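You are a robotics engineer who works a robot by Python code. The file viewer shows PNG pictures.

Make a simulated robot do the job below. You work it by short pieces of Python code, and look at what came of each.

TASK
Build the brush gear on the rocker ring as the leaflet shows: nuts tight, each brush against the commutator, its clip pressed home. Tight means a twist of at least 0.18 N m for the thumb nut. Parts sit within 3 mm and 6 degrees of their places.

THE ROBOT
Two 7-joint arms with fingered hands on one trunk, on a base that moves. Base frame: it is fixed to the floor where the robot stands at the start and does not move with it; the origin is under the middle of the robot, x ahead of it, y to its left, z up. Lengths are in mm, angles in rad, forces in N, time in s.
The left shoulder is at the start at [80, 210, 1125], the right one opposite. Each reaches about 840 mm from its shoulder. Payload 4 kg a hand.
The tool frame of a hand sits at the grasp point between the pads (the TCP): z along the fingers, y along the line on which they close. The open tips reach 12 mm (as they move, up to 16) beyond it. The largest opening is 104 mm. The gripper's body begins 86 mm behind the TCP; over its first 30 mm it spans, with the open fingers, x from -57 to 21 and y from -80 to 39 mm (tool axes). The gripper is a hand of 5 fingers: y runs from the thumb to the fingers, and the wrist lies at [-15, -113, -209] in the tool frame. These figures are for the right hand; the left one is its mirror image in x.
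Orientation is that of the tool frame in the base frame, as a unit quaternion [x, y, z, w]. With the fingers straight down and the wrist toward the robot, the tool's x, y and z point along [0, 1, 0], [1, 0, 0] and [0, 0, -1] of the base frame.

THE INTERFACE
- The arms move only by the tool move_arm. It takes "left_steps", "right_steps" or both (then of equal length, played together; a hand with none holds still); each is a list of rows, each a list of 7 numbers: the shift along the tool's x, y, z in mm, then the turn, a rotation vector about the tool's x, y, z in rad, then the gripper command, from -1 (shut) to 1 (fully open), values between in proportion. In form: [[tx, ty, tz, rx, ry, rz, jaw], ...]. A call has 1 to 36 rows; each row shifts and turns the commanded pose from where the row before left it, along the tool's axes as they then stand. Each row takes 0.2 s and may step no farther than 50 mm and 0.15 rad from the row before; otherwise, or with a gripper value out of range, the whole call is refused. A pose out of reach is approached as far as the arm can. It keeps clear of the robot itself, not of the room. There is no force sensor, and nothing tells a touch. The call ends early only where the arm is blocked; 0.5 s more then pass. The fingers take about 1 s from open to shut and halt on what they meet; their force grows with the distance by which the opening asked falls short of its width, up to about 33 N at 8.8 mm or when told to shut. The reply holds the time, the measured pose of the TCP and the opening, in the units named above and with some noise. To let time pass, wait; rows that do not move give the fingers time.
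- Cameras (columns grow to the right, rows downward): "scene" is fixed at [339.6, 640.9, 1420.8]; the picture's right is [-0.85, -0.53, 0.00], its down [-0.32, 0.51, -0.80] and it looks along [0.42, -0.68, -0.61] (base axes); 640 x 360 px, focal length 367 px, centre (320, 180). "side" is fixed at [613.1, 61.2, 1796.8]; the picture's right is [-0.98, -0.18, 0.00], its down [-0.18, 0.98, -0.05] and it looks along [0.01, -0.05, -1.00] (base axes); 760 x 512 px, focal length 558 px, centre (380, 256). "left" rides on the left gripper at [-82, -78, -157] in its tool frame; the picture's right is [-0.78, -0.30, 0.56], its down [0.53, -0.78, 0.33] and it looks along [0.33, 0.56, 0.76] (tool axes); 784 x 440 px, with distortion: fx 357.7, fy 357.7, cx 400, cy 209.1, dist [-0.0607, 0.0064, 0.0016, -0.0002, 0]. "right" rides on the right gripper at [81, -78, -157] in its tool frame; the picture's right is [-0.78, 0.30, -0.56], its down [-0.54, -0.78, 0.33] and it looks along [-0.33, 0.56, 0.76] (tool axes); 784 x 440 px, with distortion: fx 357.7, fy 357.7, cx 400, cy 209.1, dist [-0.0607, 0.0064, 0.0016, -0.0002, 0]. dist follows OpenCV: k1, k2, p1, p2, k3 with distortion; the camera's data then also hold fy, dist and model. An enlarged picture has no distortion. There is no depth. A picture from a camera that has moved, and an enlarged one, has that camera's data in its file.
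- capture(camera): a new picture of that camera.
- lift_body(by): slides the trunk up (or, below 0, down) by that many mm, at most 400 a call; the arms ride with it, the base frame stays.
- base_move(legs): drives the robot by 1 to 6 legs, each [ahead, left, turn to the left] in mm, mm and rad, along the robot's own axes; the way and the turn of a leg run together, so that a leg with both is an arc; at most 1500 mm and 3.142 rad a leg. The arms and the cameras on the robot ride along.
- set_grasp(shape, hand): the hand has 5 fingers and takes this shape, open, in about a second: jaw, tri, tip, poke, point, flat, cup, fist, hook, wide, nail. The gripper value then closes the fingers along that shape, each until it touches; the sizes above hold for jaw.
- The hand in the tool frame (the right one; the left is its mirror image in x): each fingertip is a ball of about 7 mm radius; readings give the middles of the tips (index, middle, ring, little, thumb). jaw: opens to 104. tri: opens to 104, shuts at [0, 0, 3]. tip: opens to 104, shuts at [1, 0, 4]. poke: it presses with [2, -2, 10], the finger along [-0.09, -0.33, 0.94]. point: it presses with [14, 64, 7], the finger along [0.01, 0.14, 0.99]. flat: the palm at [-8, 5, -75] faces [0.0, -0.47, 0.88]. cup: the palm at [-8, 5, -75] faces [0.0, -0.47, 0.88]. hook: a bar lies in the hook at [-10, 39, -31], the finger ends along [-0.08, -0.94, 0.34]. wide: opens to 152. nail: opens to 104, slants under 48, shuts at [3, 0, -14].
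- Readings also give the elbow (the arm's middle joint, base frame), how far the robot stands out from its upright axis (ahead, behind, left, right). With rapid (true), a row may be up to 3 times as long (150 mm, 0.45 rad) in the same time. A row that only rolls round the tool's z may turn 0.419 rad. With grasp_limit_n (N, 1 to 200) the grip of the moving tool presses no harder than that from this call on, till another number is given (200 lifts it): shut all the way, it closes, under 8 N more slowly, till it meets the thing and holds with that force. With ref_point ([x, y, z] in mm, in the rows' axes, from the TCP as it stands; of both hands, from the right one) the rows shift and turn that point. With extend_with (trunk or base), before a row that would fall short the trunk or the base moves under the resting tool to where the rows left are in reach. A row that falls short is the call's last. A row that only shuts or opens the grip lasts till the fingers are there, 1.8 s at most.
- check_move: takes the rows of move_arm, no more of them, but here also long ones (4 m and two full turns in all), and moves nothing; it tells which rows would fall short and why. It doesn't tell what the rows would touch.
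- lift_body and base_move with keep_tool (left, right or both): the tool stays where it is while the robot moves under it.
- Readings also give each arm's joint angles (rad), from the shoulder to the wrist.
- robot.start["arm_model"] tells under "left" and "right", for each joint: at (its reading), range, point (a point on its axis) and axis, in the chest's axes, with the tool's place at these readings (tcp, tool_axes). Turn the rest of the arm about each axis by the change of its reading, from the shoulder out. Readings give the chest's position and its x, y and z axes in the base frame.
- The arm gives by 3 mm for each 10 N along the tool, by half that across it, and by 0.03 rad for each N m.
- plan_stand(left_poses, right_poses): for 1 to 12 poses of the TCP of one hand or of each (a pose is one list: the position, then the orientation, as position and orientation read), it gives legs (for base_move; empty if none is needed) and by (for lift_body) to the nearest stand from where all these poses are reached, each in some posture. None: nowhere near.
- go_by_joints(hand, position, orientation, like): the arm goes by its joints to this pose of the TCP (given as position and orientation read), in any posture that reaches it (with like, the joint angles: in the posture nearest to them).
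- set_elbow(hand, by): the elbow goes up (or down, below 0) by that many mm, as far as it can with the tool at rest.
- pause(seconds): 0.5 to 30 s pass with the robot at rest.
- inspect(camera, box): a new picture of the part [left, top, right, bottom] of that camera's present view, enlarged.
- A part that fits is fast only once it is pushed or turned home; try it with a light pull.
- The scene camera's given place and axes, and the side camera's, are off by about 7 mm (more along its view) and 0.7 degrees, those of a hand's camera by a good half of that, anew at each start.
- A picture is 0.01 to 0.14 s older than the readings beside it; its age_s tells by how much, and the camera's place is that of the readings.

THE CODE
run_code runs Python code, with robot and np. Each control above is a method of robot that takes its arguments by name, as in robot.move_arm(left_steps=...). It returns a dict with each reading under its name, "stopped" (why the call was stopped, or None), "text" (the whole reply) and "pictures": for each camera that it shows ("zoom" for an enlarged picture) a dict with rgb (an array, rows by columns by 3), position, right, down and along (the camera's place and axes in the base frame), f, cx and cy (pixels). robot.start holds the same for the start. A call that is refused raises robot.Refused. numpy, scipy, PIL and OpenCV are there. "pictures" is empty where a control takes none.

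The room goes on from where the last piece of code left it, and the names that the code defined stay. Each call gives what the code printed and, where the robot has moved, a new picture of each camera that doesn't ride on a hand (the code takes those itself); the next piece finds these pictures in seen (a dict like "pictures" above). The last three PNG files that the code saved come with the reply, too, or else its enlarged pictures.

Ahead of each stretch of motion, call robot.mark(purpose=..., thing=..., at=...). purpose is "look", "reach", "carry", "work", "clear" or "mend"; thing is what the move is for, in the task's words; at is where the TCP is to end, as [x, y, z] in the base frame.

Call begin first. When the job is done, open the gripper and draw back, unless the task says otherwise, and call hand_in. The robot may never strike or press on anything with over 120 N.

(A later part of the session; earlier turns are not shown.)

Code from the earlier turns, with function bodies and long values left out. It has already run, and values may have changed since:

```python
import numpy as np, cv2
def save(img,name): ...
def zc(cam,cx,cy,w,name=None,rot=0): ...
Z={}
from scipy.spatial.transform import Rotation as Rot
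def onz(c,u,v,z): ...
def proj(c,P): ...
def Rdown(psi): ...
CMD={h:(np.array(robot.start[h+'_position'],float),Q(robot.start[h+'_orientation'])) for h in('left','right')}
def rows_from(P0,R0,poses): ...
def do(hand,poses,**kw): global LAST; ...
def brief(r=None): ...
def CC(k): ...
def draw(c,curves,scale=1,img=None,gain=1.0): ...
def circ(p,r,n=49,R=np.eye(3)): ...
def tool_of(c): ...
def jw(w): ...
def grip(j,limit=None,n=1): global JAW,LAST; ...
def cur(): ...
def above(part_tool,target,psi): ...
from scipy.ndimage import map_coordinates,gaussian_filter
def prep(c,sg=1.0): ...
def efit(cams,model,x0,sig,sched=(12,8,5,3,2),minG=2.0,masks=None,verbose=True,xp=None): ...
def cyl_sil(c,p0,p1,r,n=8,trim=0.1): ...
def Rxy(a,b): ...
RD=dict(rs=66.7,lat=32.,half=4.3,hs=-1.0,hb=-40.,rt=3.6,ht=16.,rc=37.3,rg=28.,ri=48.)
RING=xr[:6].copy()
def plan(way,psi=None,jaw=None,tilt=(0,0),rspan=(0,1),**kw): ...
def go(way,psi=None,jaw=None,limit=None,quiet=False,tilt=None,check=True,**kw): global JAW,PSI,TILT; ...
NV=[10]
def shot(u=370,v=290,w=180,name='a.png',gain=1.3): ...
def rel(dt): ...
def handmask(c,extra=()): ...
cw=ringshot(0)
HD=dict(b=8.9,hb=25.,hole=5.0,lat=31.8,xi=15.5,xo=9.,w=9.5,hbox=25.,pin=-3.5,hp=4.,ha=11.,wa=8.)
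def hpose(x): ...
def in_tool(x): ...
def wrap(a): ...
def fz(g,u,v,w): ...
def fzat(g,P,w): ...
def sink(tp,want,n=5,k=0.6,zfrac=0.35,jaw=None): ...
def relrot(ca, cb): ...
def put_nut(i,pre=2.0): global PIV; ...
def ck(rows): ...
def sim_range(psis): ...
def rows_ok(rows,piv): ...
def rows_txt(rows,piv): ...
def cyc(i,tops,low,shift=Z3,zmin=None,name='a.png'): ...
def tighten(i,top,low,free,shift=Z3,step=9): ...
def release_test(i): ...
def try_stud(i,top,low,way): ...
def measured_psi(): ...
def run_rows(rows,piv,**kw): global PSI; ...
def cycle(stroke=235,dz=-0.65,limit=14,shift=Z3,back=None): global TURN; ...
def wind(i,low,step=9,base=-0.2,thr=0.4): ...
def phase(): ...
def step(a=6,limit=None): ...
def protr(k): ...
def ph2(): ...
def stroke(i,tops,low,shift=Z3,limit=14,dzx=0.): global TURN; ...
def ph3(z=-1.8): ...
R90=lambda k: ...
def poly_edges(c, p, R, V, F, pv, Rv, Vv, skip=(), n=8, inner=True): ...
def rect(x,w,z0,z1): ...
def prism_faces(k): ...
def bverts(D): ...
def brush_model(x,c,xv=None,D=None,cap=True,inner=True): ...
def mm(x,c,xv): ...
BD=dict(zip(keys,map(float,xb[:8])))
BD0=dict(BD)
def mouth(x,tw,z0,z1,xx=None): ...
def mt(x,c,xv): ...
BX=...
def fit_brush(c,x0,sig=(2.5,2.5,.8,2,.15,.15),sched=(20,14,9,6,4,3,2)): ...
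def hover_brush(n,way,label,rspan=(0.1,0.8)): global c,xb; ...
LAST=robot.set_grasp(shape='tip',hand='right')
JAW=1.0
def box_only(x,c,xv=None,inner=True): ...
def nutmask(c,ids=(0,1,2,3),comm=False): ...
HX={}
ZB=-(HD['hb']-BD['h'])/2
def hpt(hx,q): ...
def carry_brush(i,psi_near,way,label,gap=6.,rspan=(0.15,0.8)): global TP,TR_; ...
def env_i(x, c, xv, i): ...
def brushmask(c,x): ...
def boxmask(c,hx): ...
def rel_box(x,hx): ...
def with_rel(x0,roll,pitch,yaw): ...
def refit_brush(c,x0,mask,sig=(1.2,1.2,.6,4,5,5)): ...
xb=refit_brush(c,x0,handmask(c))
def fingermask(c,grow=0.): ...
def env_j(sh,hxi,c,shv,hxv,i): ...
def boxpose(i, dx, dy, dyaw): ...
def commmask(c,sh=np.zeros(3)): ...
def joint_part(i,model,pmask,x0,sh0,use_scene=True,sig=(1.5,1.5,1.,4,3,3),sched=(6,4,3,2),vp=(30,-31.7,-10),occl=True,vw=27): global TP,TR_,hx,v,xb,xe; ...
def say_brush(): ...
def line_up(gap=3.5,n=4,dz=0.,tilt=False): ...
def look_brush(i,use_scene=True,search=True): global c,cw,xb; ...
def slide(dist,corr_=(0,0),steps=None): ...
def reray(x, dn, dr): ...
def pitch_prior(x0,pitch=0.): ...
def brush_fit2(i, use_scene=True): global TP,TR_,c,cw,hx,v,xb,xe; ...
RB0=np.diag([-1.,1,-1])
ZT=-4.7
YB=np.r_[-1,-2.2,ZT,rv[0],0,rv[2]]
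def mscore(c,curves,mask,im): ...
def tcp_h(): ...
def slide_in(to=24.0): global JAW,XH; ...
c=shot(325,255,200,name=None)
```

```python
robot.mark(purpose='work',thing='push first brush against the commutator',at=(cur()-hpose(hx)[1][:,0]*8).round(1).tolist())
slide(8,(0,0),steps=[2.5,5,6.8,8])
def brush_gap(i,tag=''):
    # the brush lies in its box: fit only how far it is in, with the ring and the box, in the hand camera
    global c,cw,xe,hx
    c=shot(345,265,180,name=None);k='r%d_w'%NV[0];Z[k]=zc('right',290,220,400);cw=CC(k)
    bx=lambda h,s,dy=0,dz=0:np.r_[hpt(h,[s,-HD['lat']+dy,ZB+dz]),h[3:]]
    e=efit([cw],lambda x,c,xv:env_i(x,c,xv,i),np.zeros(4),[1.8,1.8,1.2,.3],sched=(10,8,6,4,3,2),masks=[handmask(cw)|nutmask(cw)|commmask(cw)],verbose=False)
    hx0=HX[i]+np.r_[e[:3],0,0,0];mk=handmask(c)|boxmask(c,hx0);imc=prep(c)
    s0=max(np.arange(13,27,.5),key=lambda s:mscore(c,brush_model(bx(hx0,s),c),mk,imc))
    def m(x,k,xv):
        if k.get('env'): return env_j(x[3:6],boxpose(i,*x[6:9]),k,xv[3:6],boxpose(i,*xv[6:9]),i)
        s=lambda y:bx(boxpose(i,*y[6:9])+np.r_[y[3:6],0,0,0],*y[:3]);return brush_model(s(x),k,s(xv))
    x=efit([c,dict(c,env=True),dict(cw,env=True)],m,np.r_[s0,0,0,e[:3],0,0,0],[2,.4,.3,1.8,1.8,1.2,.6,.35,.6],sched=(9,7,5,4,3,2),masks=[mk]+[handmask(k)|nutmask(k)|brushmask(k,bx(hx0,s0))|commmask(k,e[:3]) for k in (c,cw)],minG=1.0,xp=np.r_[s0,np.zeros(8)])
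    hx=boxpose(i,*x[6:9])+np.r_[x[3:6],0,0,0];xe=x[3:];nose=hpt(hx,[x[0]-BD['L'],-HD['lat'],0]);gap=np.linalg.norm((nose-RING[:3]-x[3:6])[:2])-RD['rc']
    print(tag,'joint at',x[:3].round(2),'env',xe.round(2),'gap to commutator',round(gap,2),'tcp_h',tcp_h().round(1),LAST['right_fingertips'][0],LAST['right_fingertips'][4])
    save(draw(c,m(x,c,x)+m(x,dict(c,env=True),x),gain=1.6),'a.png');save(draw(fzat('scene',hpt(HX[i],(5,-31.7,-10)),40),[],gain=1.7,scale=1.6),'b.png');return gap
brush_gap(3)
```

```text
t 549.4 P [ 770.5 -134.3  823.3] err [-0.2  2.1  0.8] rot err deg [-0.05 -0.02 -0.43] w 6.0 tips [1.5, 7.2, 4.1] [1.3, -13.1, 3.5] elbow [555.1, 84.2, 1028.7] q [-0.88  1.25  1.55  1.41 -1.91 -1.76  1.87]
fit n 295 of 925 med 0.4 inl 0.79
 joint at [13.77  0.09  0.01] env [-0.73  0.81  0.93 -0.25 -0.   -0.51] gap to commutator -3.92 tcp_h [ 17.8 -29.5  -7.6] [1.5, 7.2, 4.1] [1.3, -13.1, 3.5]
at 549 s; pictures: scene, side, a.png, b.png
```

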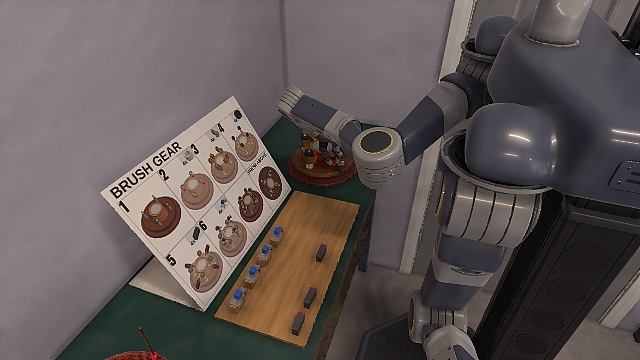

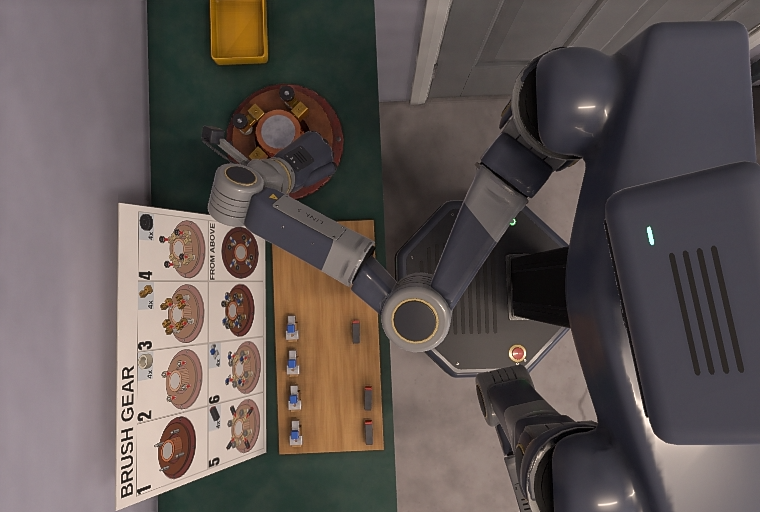

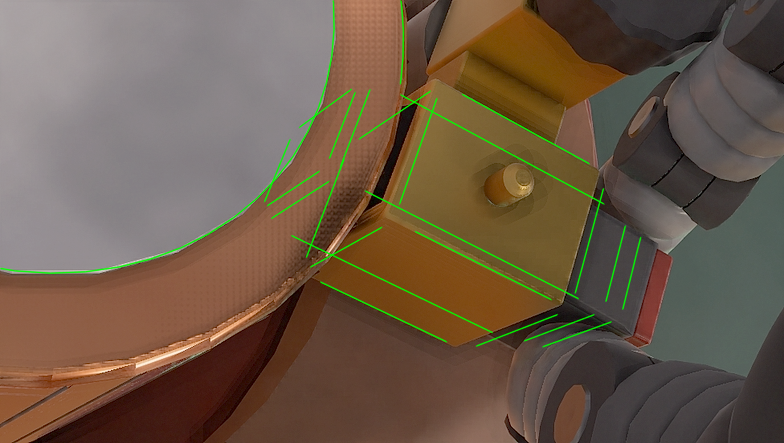

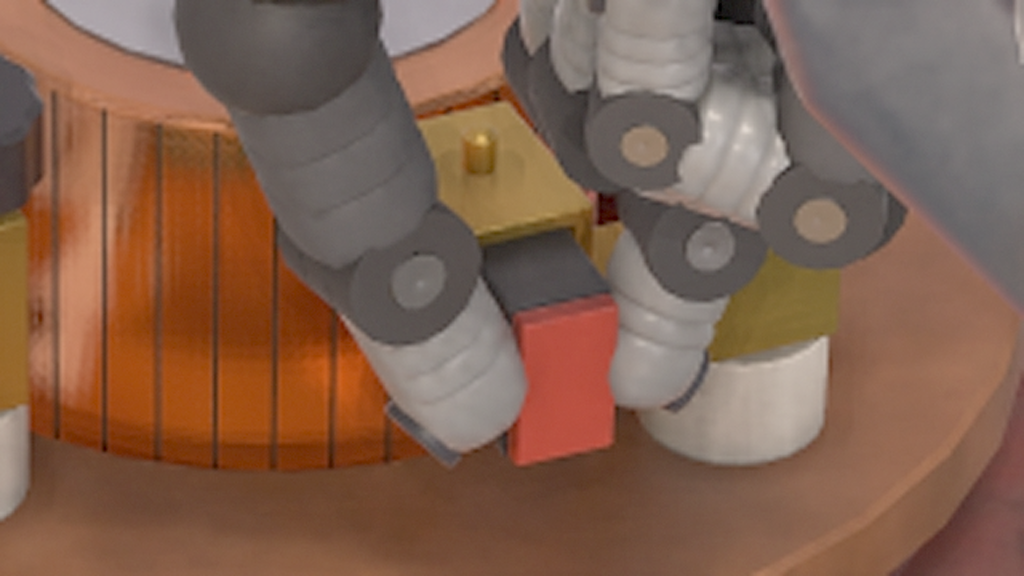

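```python
def cap_r(k,i,sh,hxi,show=None):
    # profile along the brush's top centre line: grey -> red -> beyond
    ss=np.arange(9,32,0.05);out=[]
    im=k['rgb'].astype(float)
    for dy in (-3,-1.5,0,1.5,3):
        pts=np.array([hpt(hxi,[s,-HD['lat']+dy,ZB-0.3]) for s in ss]);uv=proj(k,pts)
        col=np.stack([map_coordinates(im[...,j],[uv[:,1]-.5,uv[:,0]-.5],order=1,mode='nearest') for j in range(3)],1)
        red=(col[:,0]-col[:,1])/(col[:,0]+col[:,1]+10);idx=np.where((red>0.2)&(col[:,1]<col[:,2]*1.45))[0]
        if len(idx)>10:
            g=np.split(idx,np.where(np.diff(idx)>3)[0]+1)[0];out.append((np.linalg.norm((pts[g[0]]-RING[:3]-sh)[:2]),np.linalg.norm((pts[g[-1]]-RING[:3]-sh)[:2]),ss[g[0]]))
    return np.median(out,0).round(2) if out else None
def brush_gap(i,tag=''):
    global c,cw,xe,hx
    c=shot(345,265,180,name=None);k='r%d_w'%NV[0];Z[k]=zc('right',290,220,400);cw=CC(k)
    bx=lambda h,s:np.r_[hpt(h,[s,-HD['lat'],ZB]),h[3:]]
    e=efit([cw],lambda x,c,xv:env_i(x,c,xv,i),np.zeros(4),[1.8,1.8,1.2,.3],sched=(10,8,6,4,3,2),masks=[handmask(cw)|nutmask(cw)|commmask(cw)],verbose=False)
    m=lambda x,k,xv:env_j(x[:3],boxpose(i,*x[3:6]),k,xv[:3],boxpose(i,*xv[3:6]),i)
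    mk=[handmask(k)|nutmask(k)|commmask(k,e[:3]) for k in (c,cw)];imc=prep(c)
    d0=max(np.arange(-2,1.1,.25),key=lambda d:mscore(c,box_only(boxpose(i,d,0,0)+np.r_[e[:3],0,0,0],c),mk[0],imc))
    x=efit([c,cw],m,np.r_[e[:3],d0,0,0],[1.8,1.8,1.2,.8,.35,.6],sched=(5,4,3,2),masks=mk,minG=1.0,xp=np.r_[0,0,0,d0,0,0])
    hx=boxpose(i,*x[3:6])+np.r_[x[:3],0,0,0];xe=x;r=cap_r(c,i,x[:3],hx)
    print(tag,'env',xe.round(2),'cap from/to radius, joint in box',r,'gap',None if r is None else round(r[0]-BD['L']-RD['rc'],2),'tcp_h',tcp_h().round(1),LAST['right_fingertips'][0],LAST['right_fingertips'][4])
    save(draw(c,m(x,c,x)+([] if r is None else brush_model(bx(hx,r[2]),c)[-9:]),gain=1.8,scale=1.5),'a.png');save(draw(fzat('scene',hpt(HX[i],(5,-31.7,-10)),40),[],gain=1.7,scale=1.6),'b.png');return r
brush_gap(3)
```

```text
fit n 325 of 812 med 0.47 inl 0.8
 env [-0.74  0.83  0.95 -1.5  -0.02 -0.37] cap from/to radius, joint in box [76.42 78.92 20.05] gap 1.06 tcp_h [ 19.  -29.5  -7.6] [1.5, 7.2, 4.1] [1.3, -13.1, 3.5]
at 549 s; pictures: a.png, b.png
```

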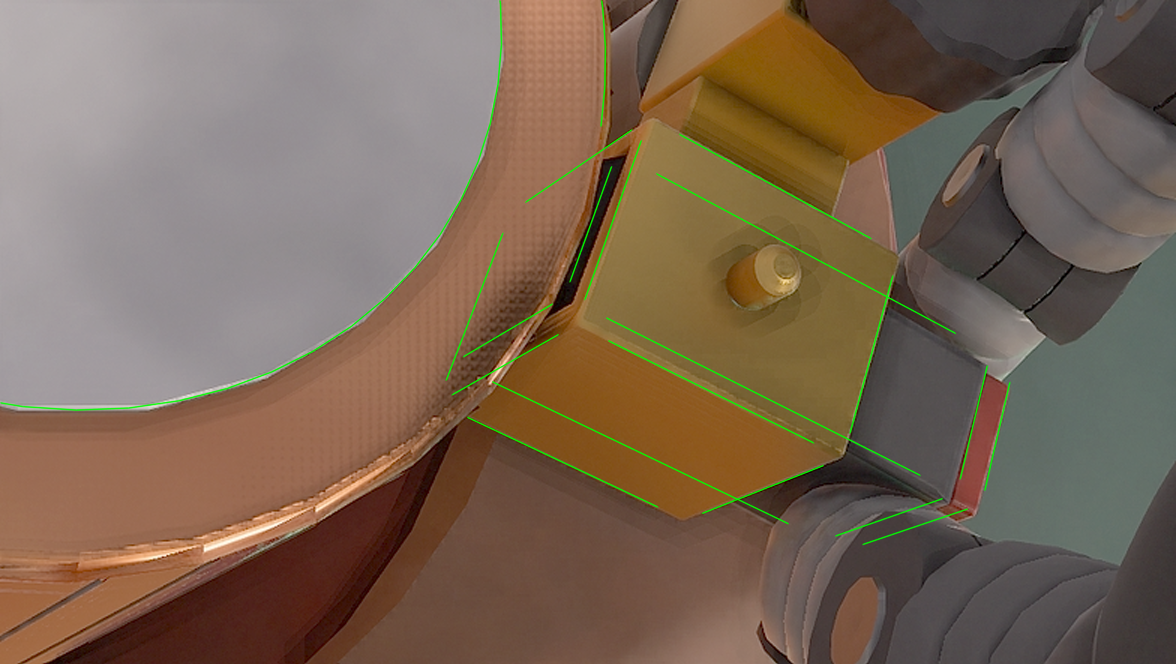

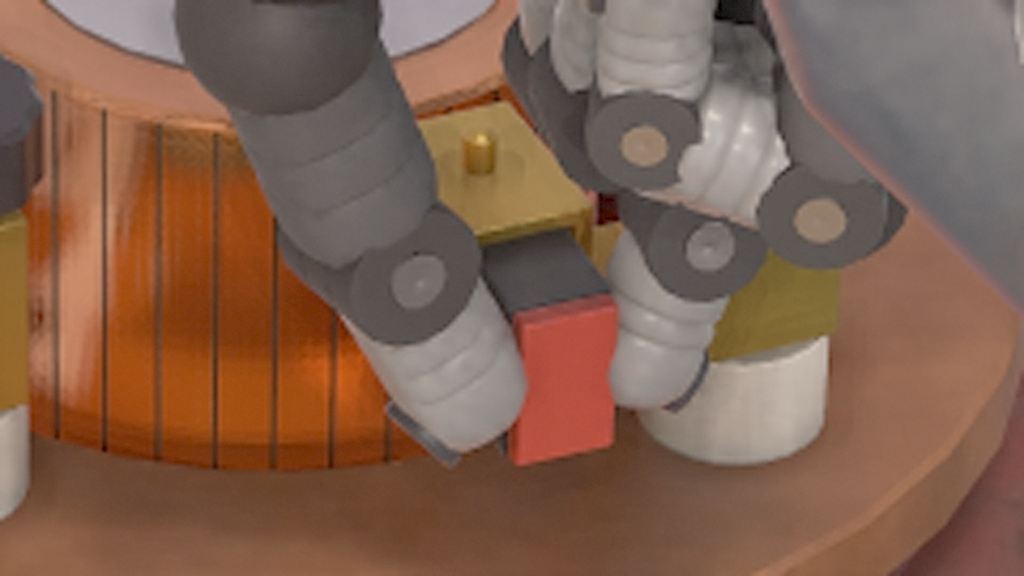

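```python
slide(2.5,(0,0),steps=[1.3,2.5])
brush_gap(3)
```

```text
t 550.1 P [ 772.1 -132.5  822.9] err [-0.7  5.3  0.4] rot err deg [-0.01  0.09 -0.79] w 6.0 tips [1.5, 8.0, 4.7] [-0.3, -14.6, 3.0] elbow [556.8, 86.2, 1030.1] q [-0.87  1.25  1.55  1.4  -1.91 -1.76  1.87]
fit n 329 of 812 med 0.47 inl 0.81
 env [-0.42  2.35 -0.23 -1.51  0.02 -0.23] cap from/to radius, joint in box [76.37 78.96 20.  ] gap 1.01 tcp_h [ 18.5 -29.9  -7.2] [1.5, 8.0, 4.7] [-0.3, -14.6, 3.0]
at 550 s; pictures: scene, side, a.png, b.png
```

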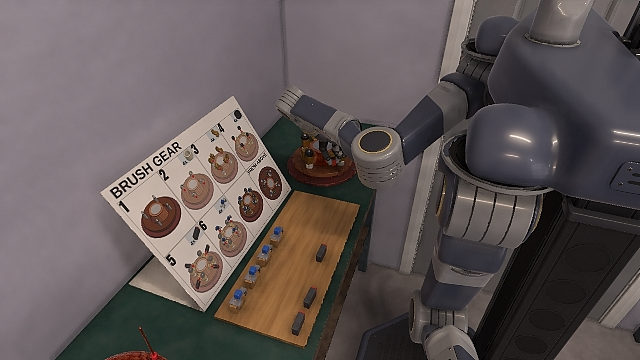

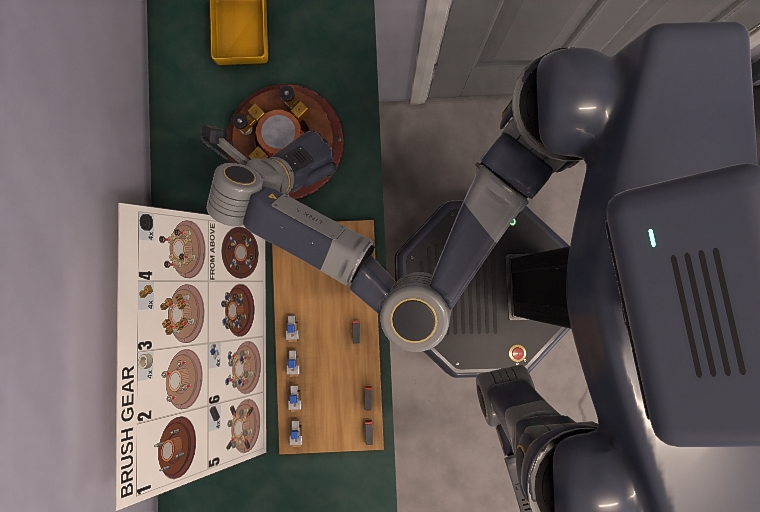

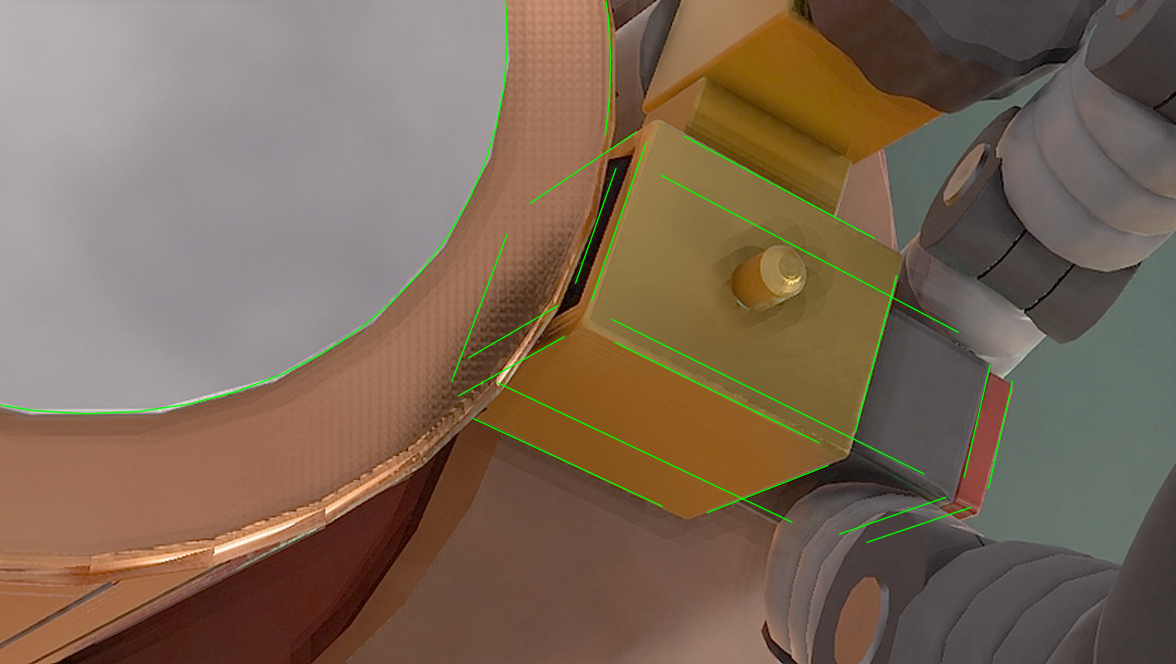

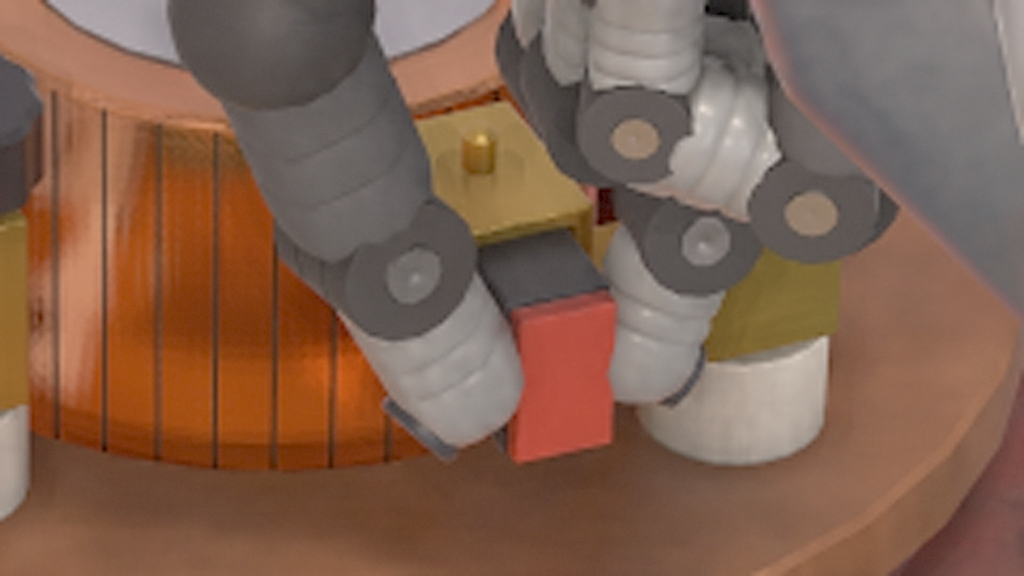

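```python
def let_go_brush(back=3.0):
    global JAW
    Rh=hpose(hx)[1];o=Rh[:,0];R=CMD['right'][1];p=cur()+o*back
    robot.mark(purpose='clear',thing='let go of the brush',at=(p+o*16+[0,0,40]).round(1).tolist())
    do('right',[(p,R,-1),(p,R,jw(21))],grasp_limit_n=200);JAW=jw(21);return o
o=let_go_brush()
hover_brush('2',[cur()+o*16+[0,0,6],cur()+o*30+[0,0,55]],'second brush',rspan=(0.15,0.85))
def top_gap(i,name='b.png'):
    u=fzat('side',hpt(HX[i],[-2,-31.7,-2]),48);r=cap_r(u,i,np.zeros(3),HX[i]);print('top camera: cap radius',r)
    im=draw(u,[],gain=1.9)
    if name: save(im,name)
    return im
top_gap(3);save(draw(fzat('scene',hpt(HX[3],(0,-31.7,-10)),40),[],gain=1.7,scale=1.6),'c.png')
```

```text
t 558.4 P [648.9 136.8 808.9] err [4.2 4.2 1. ] rot err deg [ 0.14  0.18 -0.48] w 32.5 tips [0.0, 22.4, 4.3] [-0.4, -23.2, 2.9] elbow [407.1, -100.0, 838.3] q [-1.63  0.34  0.73  1.92 -0.71 -1.66  0.64]
fit n 103 of 113 med 0.28 inl 0.83
brush [642.78 132.99 784.98 -78.36  -0.    -0.04] in tool [-2.13 -5.96 23.16] yaw-psi 0.04
top camera: cap radius [76.77 81.17 18.9 ]
at 558 s; pictures: scene, side, a.png, b.png, c.png
```

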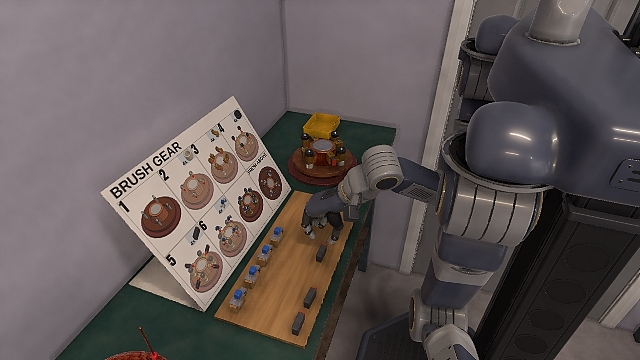

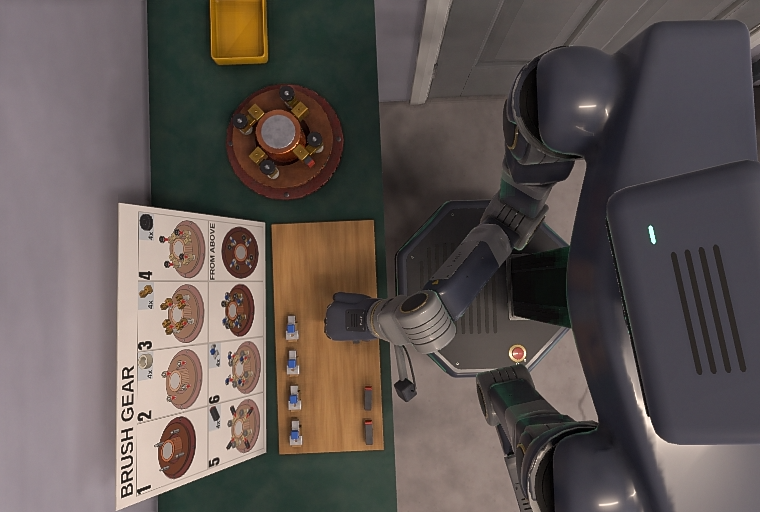

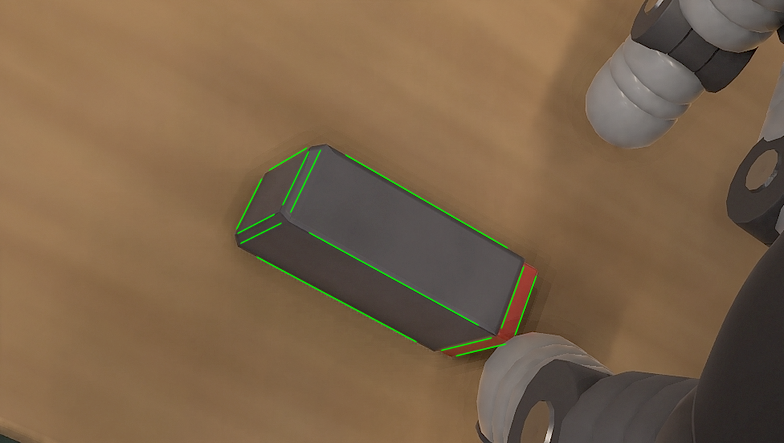

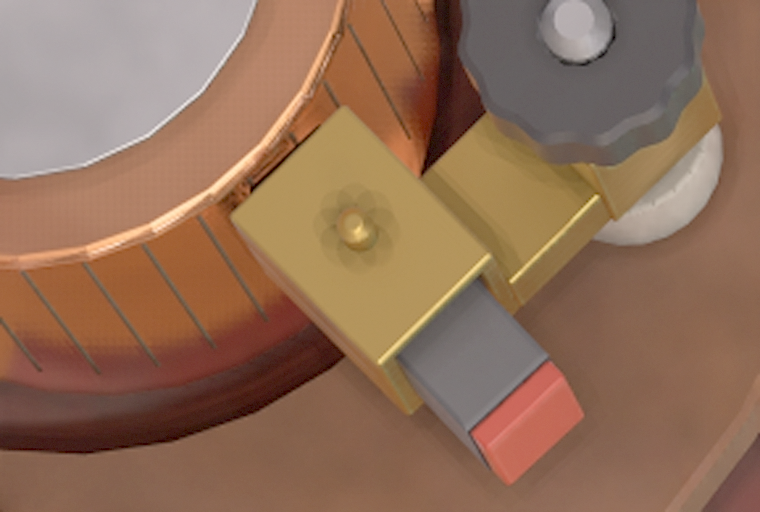

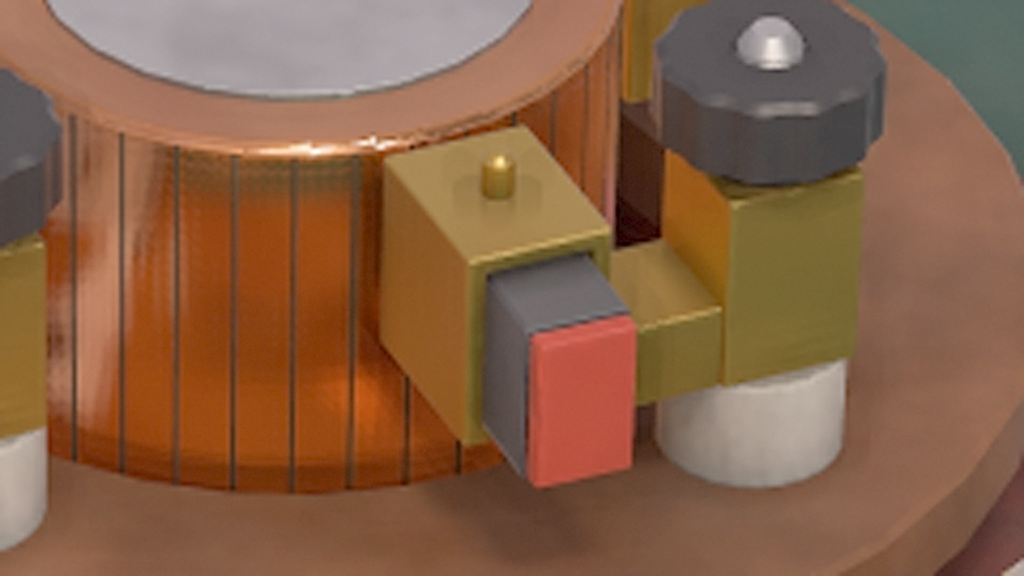

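```python
v=fzat('scene',RING[:3]-[0,0,12],44);u=fzat('side',RING[:3],64)
im1=draw(v,cyl_sil(v,RING[:3]-[0,0,30],RD['rc'],30) if False else [circ(RING[:3]-[0,0,z],r) for z,r in((0,RD['rc']),)]+[(circ(RING[:3]-[0,0,2],39.2),(0,255,255))],gain=1.6,scale=2)
save(im1,'a.png')
u=fzat('side',hpt(HX[3],[-16,-31.7,-2]),48);im=draw(u,[],gain=2.0,scale=3)
im2=draw(u,[circ(RING[:3],RD['rc'],200),(circ(RING[:3]-[0,0,5],39.2,200),(0,255,255))]+box_only(HX[3],u),gain=2.0,scale=3)
save(np.vstack([im[530:1010,700:1580],im2[530:1010,700:1580]]),'b.png')
```

```text
at 558 s; pictures: a.png, b.png
```

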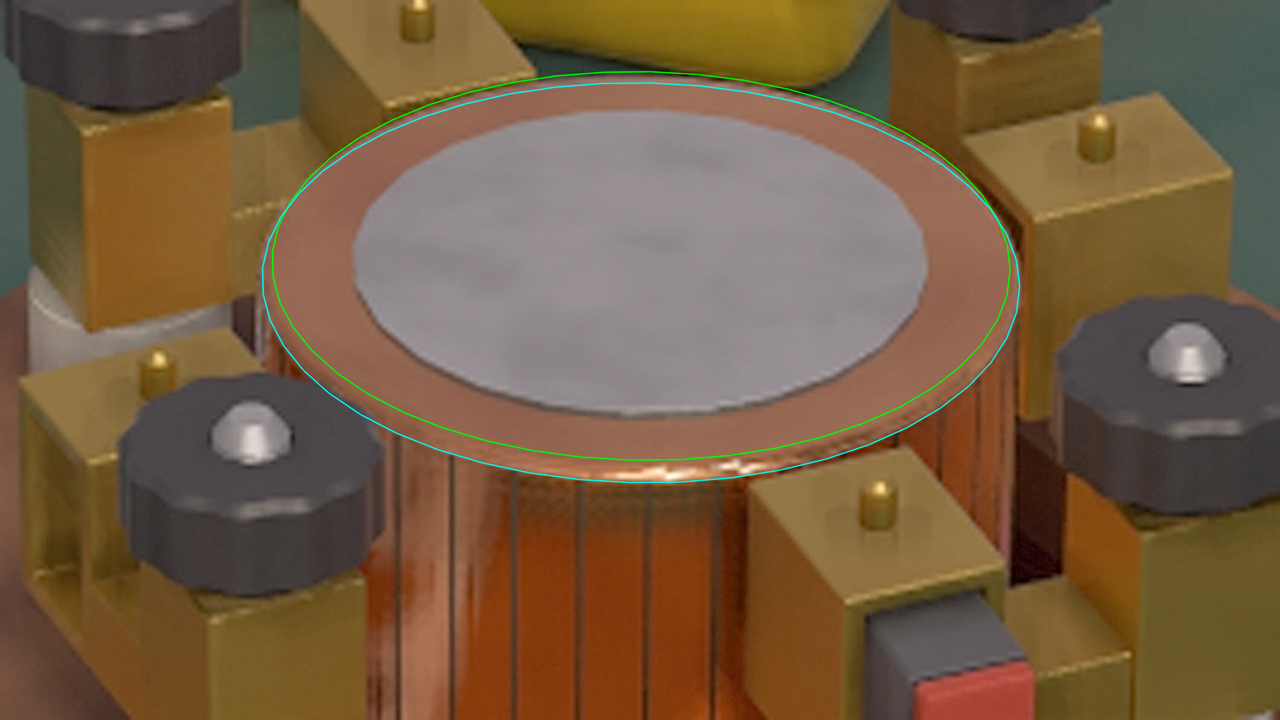

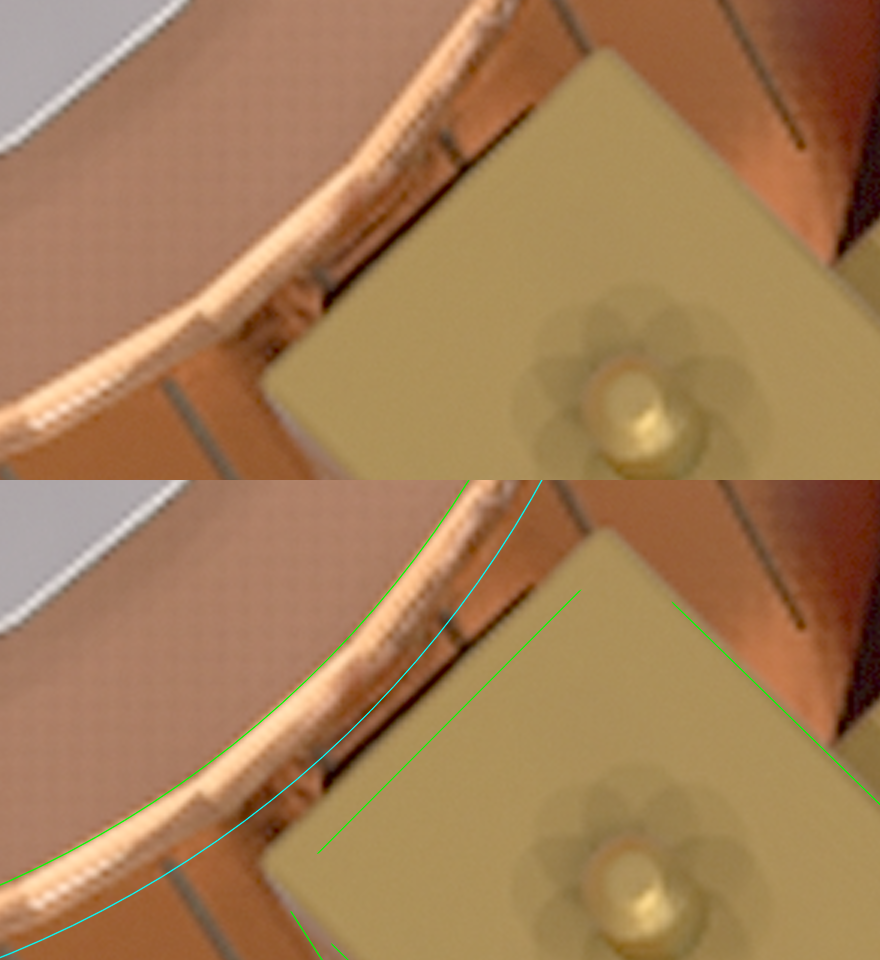

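```python
GB=np.array([-1.4,-2.0,-2.5])
def take_brush():
    global c,xb,YB,ZT
    sink(in_tool(xb)[0],GB,k=0.25,n=5)
    c=shot(360,280,180,name=None);xb=fit_brush(c,np.r_[xb[:2],786,xb[3:]],sched=(14,9,6,4,3,2));tp=in_tool(xb)[0]
    if abs(tp[0]-GB[0])>1.2 or abs(tp[2]-GB[2])>1.5 or abs(tp[1]-GB[1])>2.5:
        go([rel(tp-GB)],minn=2);c=shot(360,280,180,name=None);xb=fit_brush(c,np.r_[xb[:2],786,xb[3:]],sched=(14,9,6,4,3,2))
    grip(-1,10,3)
    c=shot(360,275,170,name=None);xb=fit_brush(c,np.r_[xb[:2],786,xb[3:]],sig=(2,2,.8,4,2,2),sched=(14,9,6,4,3,2));save(draw(c,brush_model(xb,c),gain=1.5),'a.png')
    tp,tR=in_tool(xb);rv=np.degrees(Rot.from_matrix(tR@RB0.T).as_rotvec());ZT=tp[2]-1.3;YB=np.r_[tp[0]+0.9,tp[1],ZT,1.5,0,-4.];print(rv.round(1),YB.round(2))
    assert 4<LAST['right_width']<13
take_brush()
```

```text
t 559.9 P [646.3 133.1 785.4] err [4.  1.4 3.2] rot err deg [ 0.14  0.18 -0.48] w 32.5 tips [0.0, 22.4, 4.3] [-0.4, -23.2, 2.9] elbow [412.4, -126.1, 831.4] q [-1.61  0.25  0.68  1.89 -0.65 -1.62  0.74]
fit n 113 of 113 med 0.25 inl 0.96
brush [643.33 132.93 786.37 -78.6   -0.01  -0.01] in tool [-0.79 -2.79 -1.04] yaw-psi -0.2
grip w 9.6 [[1.2, 9.5, 3.6], [-9.3, -4.3, -52.7], [0.3, -11.5, 2.1]] None
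fit n 78 of 113 med 0.32 inl 0.87
brush [646.11 133.66 786.71 -75.15  -0.79   1.99] in tool [-0.91  0.29 -1.85] yaw-psi 3.25
[ 2.  -0.6 -3.8] [-0.01  0.29 -3.15  1.5   0.   -4.  ]
at 562 s; pictures: scene, side, a.png
```

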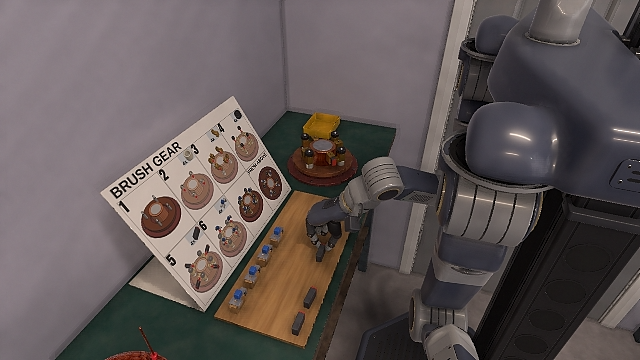

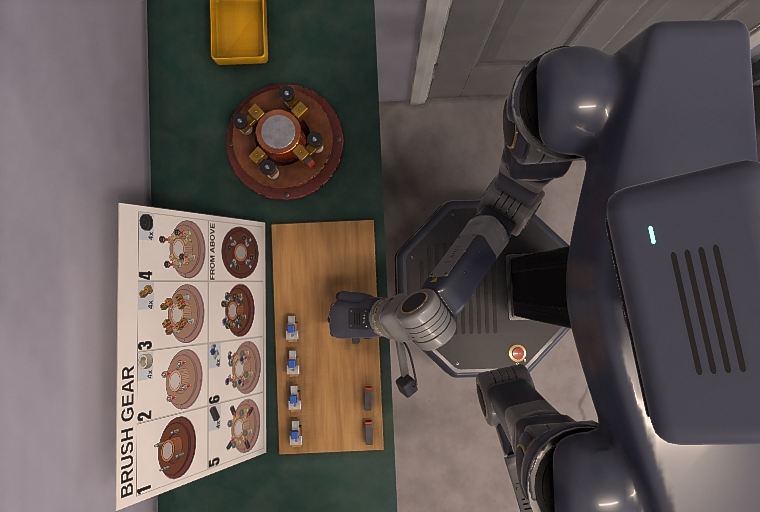

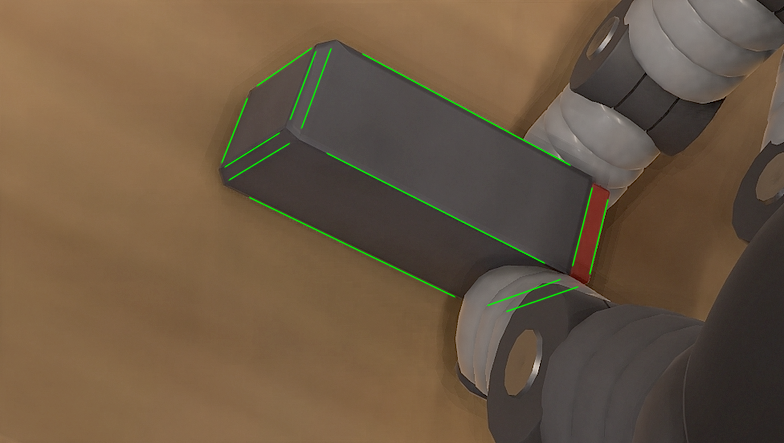

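```python
def carry_brush(i,psi_near,way,label,gap=7.,rspan=(0.15,0.8),err=np.array([1.,1.8,1.2]),out=16,up=10):
    psi=psi_near+wrap(HX[i][3]+90+YB[5]-psi_near)
    f=lambda g,dz=0:above(YB[:3],hpt(HX[i],[HD['xo']-1+g+BD['L'],-HD['lat'],ZB+dz]),psi)-err
    robot.mark(purpose='carry',thing=label+' into its box',at=f(-27).round(1).tolist())
    go(way+[f(gap+out,50),f(gap+out,up*0.3),f(gap)],psi,rspan=rspan,step=38)
    return brush_fit2(i)
carry_brush(2,-38,[cur()+[0,0,60],(715,-130,885)],'second brush');print(LAST['right_fingertips'])
```

```text
t 565.8 P [ 775.9 -266.8  822.8] err [0.3 0.7 0.1] rot err deg [ 0.05  0.15 -0.48] w 0.0 tips [1.7, 4.0, 3.5] [-0.6, -4.8, 3.6] elbow [477.9, -92.7, 839.9] q [-0.73  0.33  1.21  2.13 -0.49 -1.57  0.14]
fit n 272 of 1022 med 0.38 inl 0.84
YB [-1.43  1.27 -3.13 -1.53 -0.01  9.35]
env [-0.8  -0.3   1.33 -0.62  0.13 -0.34] in tool [-1.43  1.27 -3.13] nose [ 9.13 11.64 -1.74] rear [45.32  3.02 -1.79] roll pitch yaw [  1.4  -0.1 -13.4]
[[1.7, 4.0, 3.5], [-9.8, -2.0, -58.2], [-24.7, -5.1, -65.9], [-37.1, -5.9, -70.2], [-0.6, -4.8, 3.6]]
at 568 s; pictures: scene, side, a.png, b.png
```

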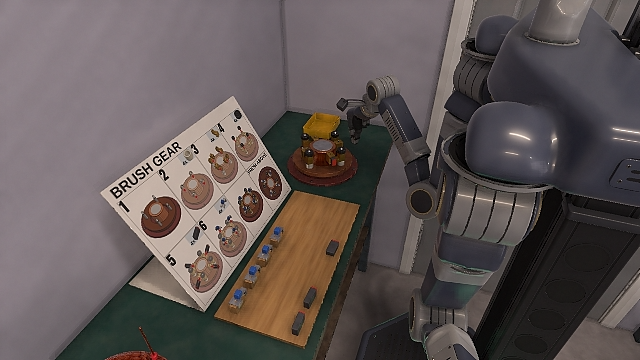

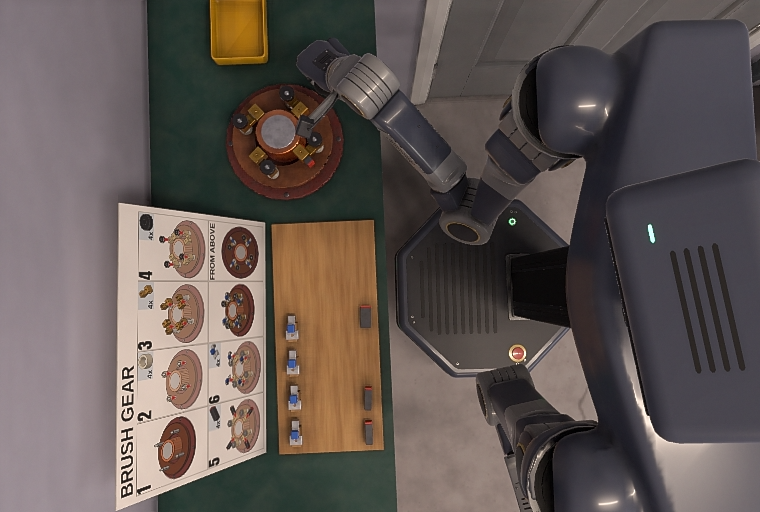

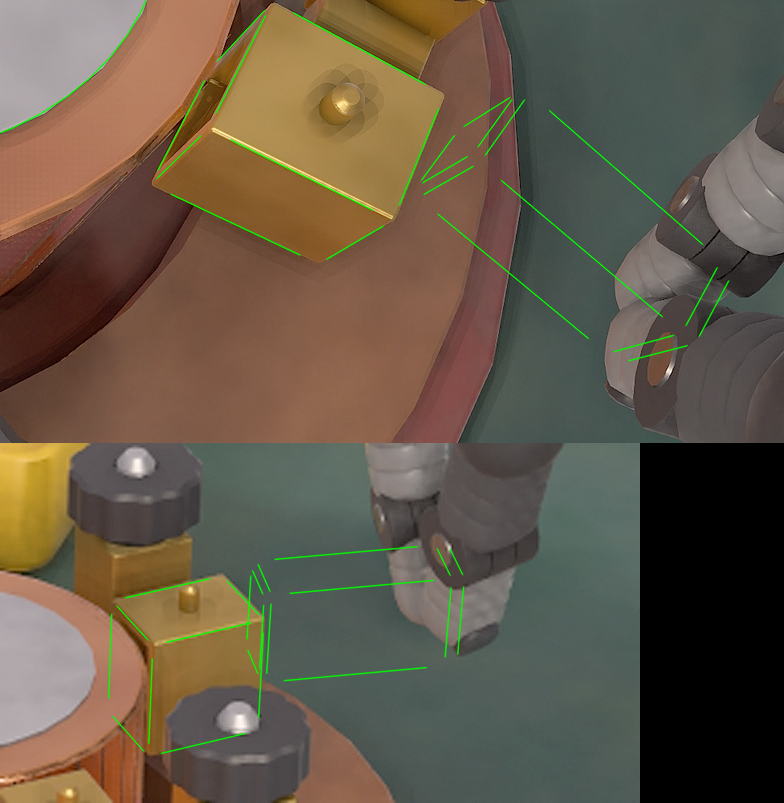

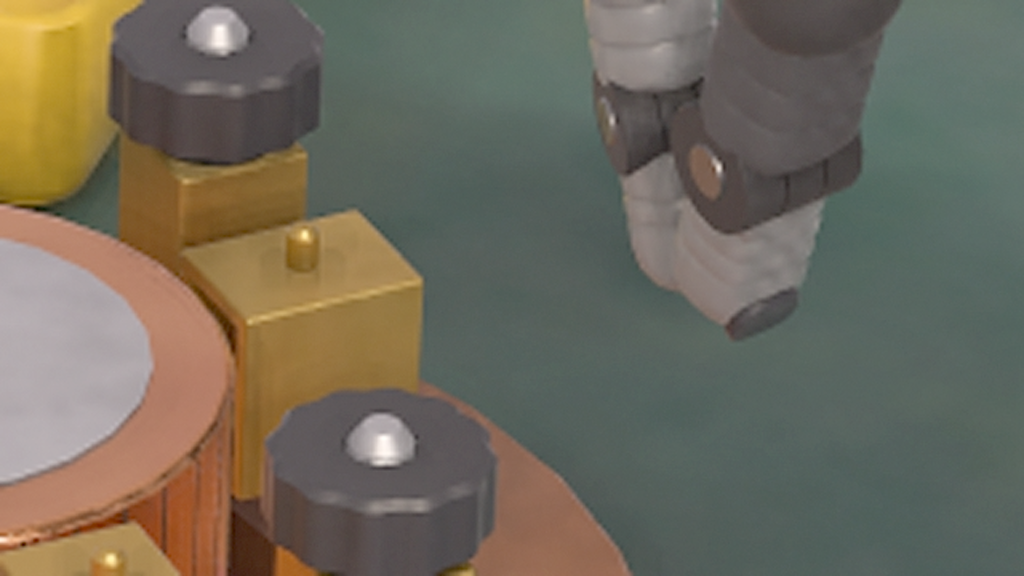

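```python
u=fz('side',365,316,70);v=fz('scene',332,247,50)
save(draw(u,[],gain=1.5),'a.png');save(draw(v,[],gain=1.5,scale=1.3),'b.png')
```

```text
at 570 s; pictures: a.png, b.png
```

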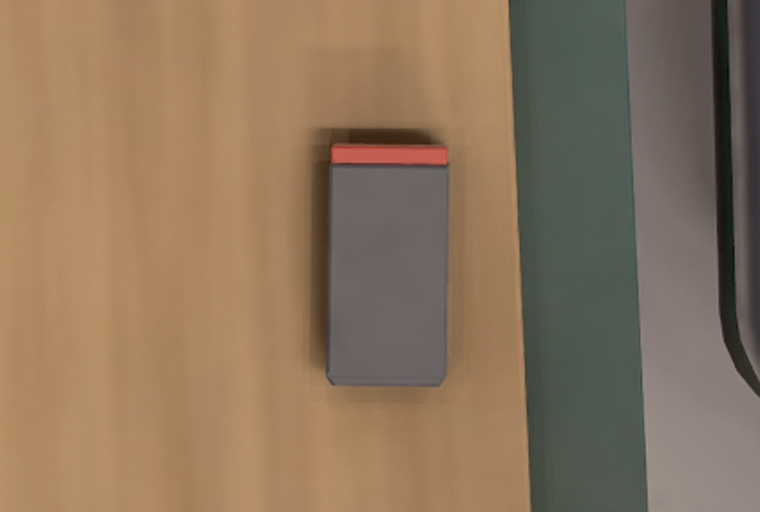

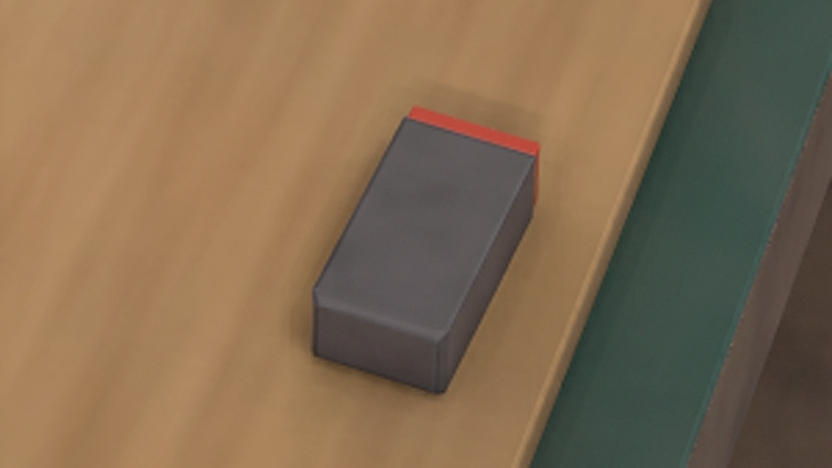

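```python
BF=dict(BD,w=BD['h']/2,h=2*BD['w'],wc=BD['h']/2-0.28)
def flat_model(x,c,xv=None):
    global BD0
    keep=BD0;BD0=BF
    try: return brush_model(x,c,xv,BF)
    finally: BD0=keep
a=onz(u,388,165,778.9);b_=onz(u,386,385,778.9);yw=np.degrees(np.arctan2(*(a-b_)[1::-1]))
xf=efit([u],flat_model,np.r_[a,yw,0,0],[2,2,.1,2,.05,.05],sched=(6,4,3,2),minG=1.0);print(xf.round(1))
# offset of the top camera here, from a brush that the hand camera has measured
u3=fzat('side',BX['3'][:3],70);x3=efit([u3],brush_model,BX['3'],[3,3,.1,1,.05,.05],sched=(16,10,6,4,3,2),minG=1.0);print(x3-BX['3'])
xf[:2]-=(x3-BX['3'])[:2]*0.75
def lean(psi,beta): return np.array([beta*np.cos(np.radians(psi)),beta*np.sin(np.radians(psi))])
def Rlean(psi,beta): return Rxy(*lean(psi,beta))@Rdown(psi)
cen=hpt(xf,[-(BD['L']-BD['cap'])/2,0,-BF['h']/2]);psi=xf[3]+180;PL=np.array([0.7,-1,3.5]);print(cen,psi)
tg=cen+[0,0,2.2]-Rlean(psi,30)@PL;put=cen+[22,5,4]-Rlean(psi,-60)@PL
way=[cur()+[-20,-5,50],(700,-80,885),tg+[0,0,70],tg+[0,0,25]]
ps=plan(way,psi,jw(58),tilt=lean(psi,30),rspan=(0.1,0.85),step=60)[0];print(len(ps))
ps2=ps[1::2]+[ps[-1],(tg,Rlean(psi,30),-1),(tg+[0,0,35],Rlean(psi,30),-1),(tg+[8,2,45],Rlean(psi,0),-1),(put+[0,0,40],Rlean(psi,-30),-1),(put+[0,0,25],Rlean(psi,-60),-1),(put,Rlean(psi,-60),-1)]
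print(robot.check_move(right_steps=rows_from(*CMD['right'],ps2))['text'])
```

```text
fit n 85 of 94 med 0.39 inl 0.86
[631.5 101.6 778.9 -80.5  -0.    0. ]
fit n 86 of 90 med 0.34 inl 0.91
[ 1.4455395  -0.43462562 -0.00089857 -0.31231085  0.00009153 -0.0019632 ]
[627.56874035 119.03436018 772.64103594] 99.45756887576569
27
right hand would fall short: row 19, 20 (row 19: the arm would meet the robot's body; short by 15.0 mm and 0.506 rad; another posture of the arm reaches the last pose; with extend_with the robot looks for a place from which the rows are in reach)
right fingertips at the last pose, as now bent (base frame): [[653.0, 132.0, 777.0], [605.0, 118.0, 818.0], [608.0, 115.0, 835.0], [610.0, 114.0, 848.0], [655.0, 123.0, 780.0]]
at 573 s; pictures: scene, side, 1020_zoom.png
```

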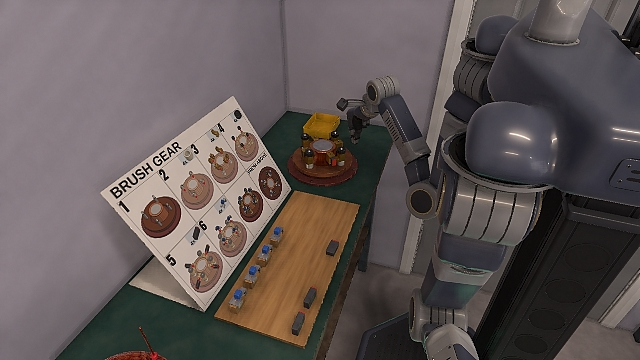

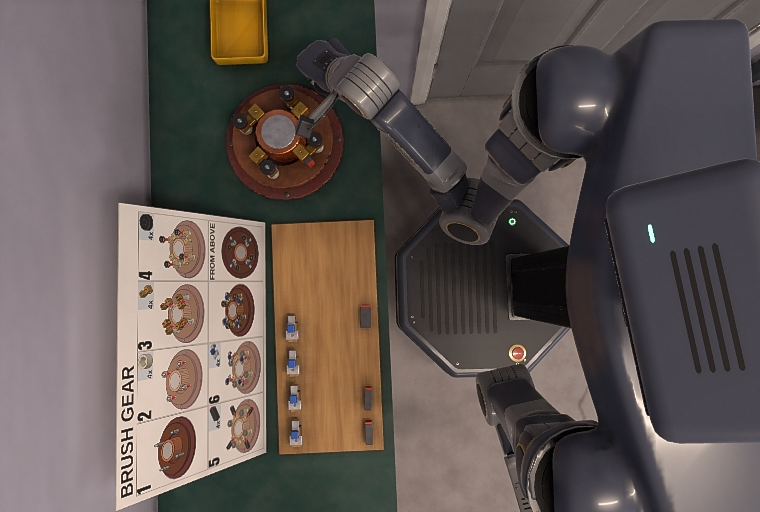

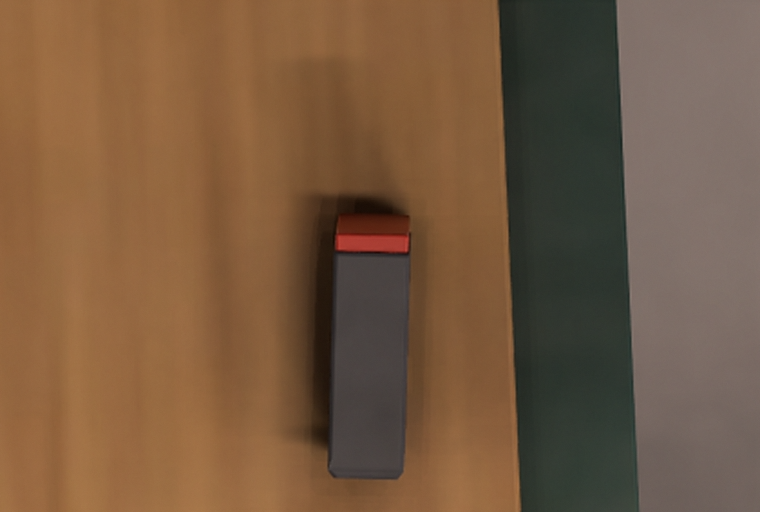

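```python
def test_roll(b0,b1,psi1,C):
    tg=cen+[0,0,2.2]-Rlean(psi,b0)@PL;put=np.array([*C,776.6])-Rlean(psi1,b1)@PL
    way=[cur()+[-20,-5,50],(700,-80,885),tg+[0,0,70],tg+[0,0,25]]
    ps=plan(way,psi,jw(58),tilt=lean(psi,b0),rspan=(0.1,0.85),step=60)[0]
    ps2=ps[1::2]+[ps[-1],(tg,Rlean(psi,b0),-1),(tg+[0,0,30],Rlean(psi,b0),-1)]+[(tg+(put-tg)*s+[0,0,40],Rlean(psi+(psi1-psi)*s,b0+(b1-b0)*s),-1) for s in np.linspace(0.125,1,8)]+[(put,Rlean(psi1,b1),-1)]
    return robot.check_move(right_steps=rows_from(*CMD['right'],ps2))['text'].split('\n')[0][:130]
for a in [(33,-50,psi,(700,100)),(33,-50,psi,(660,120)),(35,-45,psi,(680,120)),(33,-52,70,(690,90)),(33,-52,50,(690,60)),(33,-52,120,(690,120)),(33,-52,130,(670,120))]:
    print(a,test_roll(*a))
```

```text
(33, -50, np.float64(99.45756887576569), (700, 100)) every row is in reach
(33, -50, np.float64(99.45756887576569), (660, 120)) right hand would fall short: row 23, 24, 25 (row 23: the arm would meet the robot's body; short by 2.0 mm and 0.122 rad; another p
(35, -45, np.float64(99.45756887576569), (680, 120)) right hand would fall short: row 24 (row 24: the arm would meet the robot's body; short by 2.0 mm and 0.07 rad; another posture of
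(33, -52, 70, (690, 90)) right hand would fall short: row 22, 23, 24, 25 (row 22: the arm would meet the robot's body; short by 4.0 mm and 0.087 rad; anoth
(33, -52, 50, (690, 60)) right hand would fall short: row 22, 23, 24, 25 (row 22: the arm would meet the robot's body; short by 9.0 mm and 0.192 rad; anoth
(33, -52, 120, (690, 120)) every row is in reach
(33, -52, 130, (670, 120)) every row is in reach
at 576 s; pictures: scene, side
```

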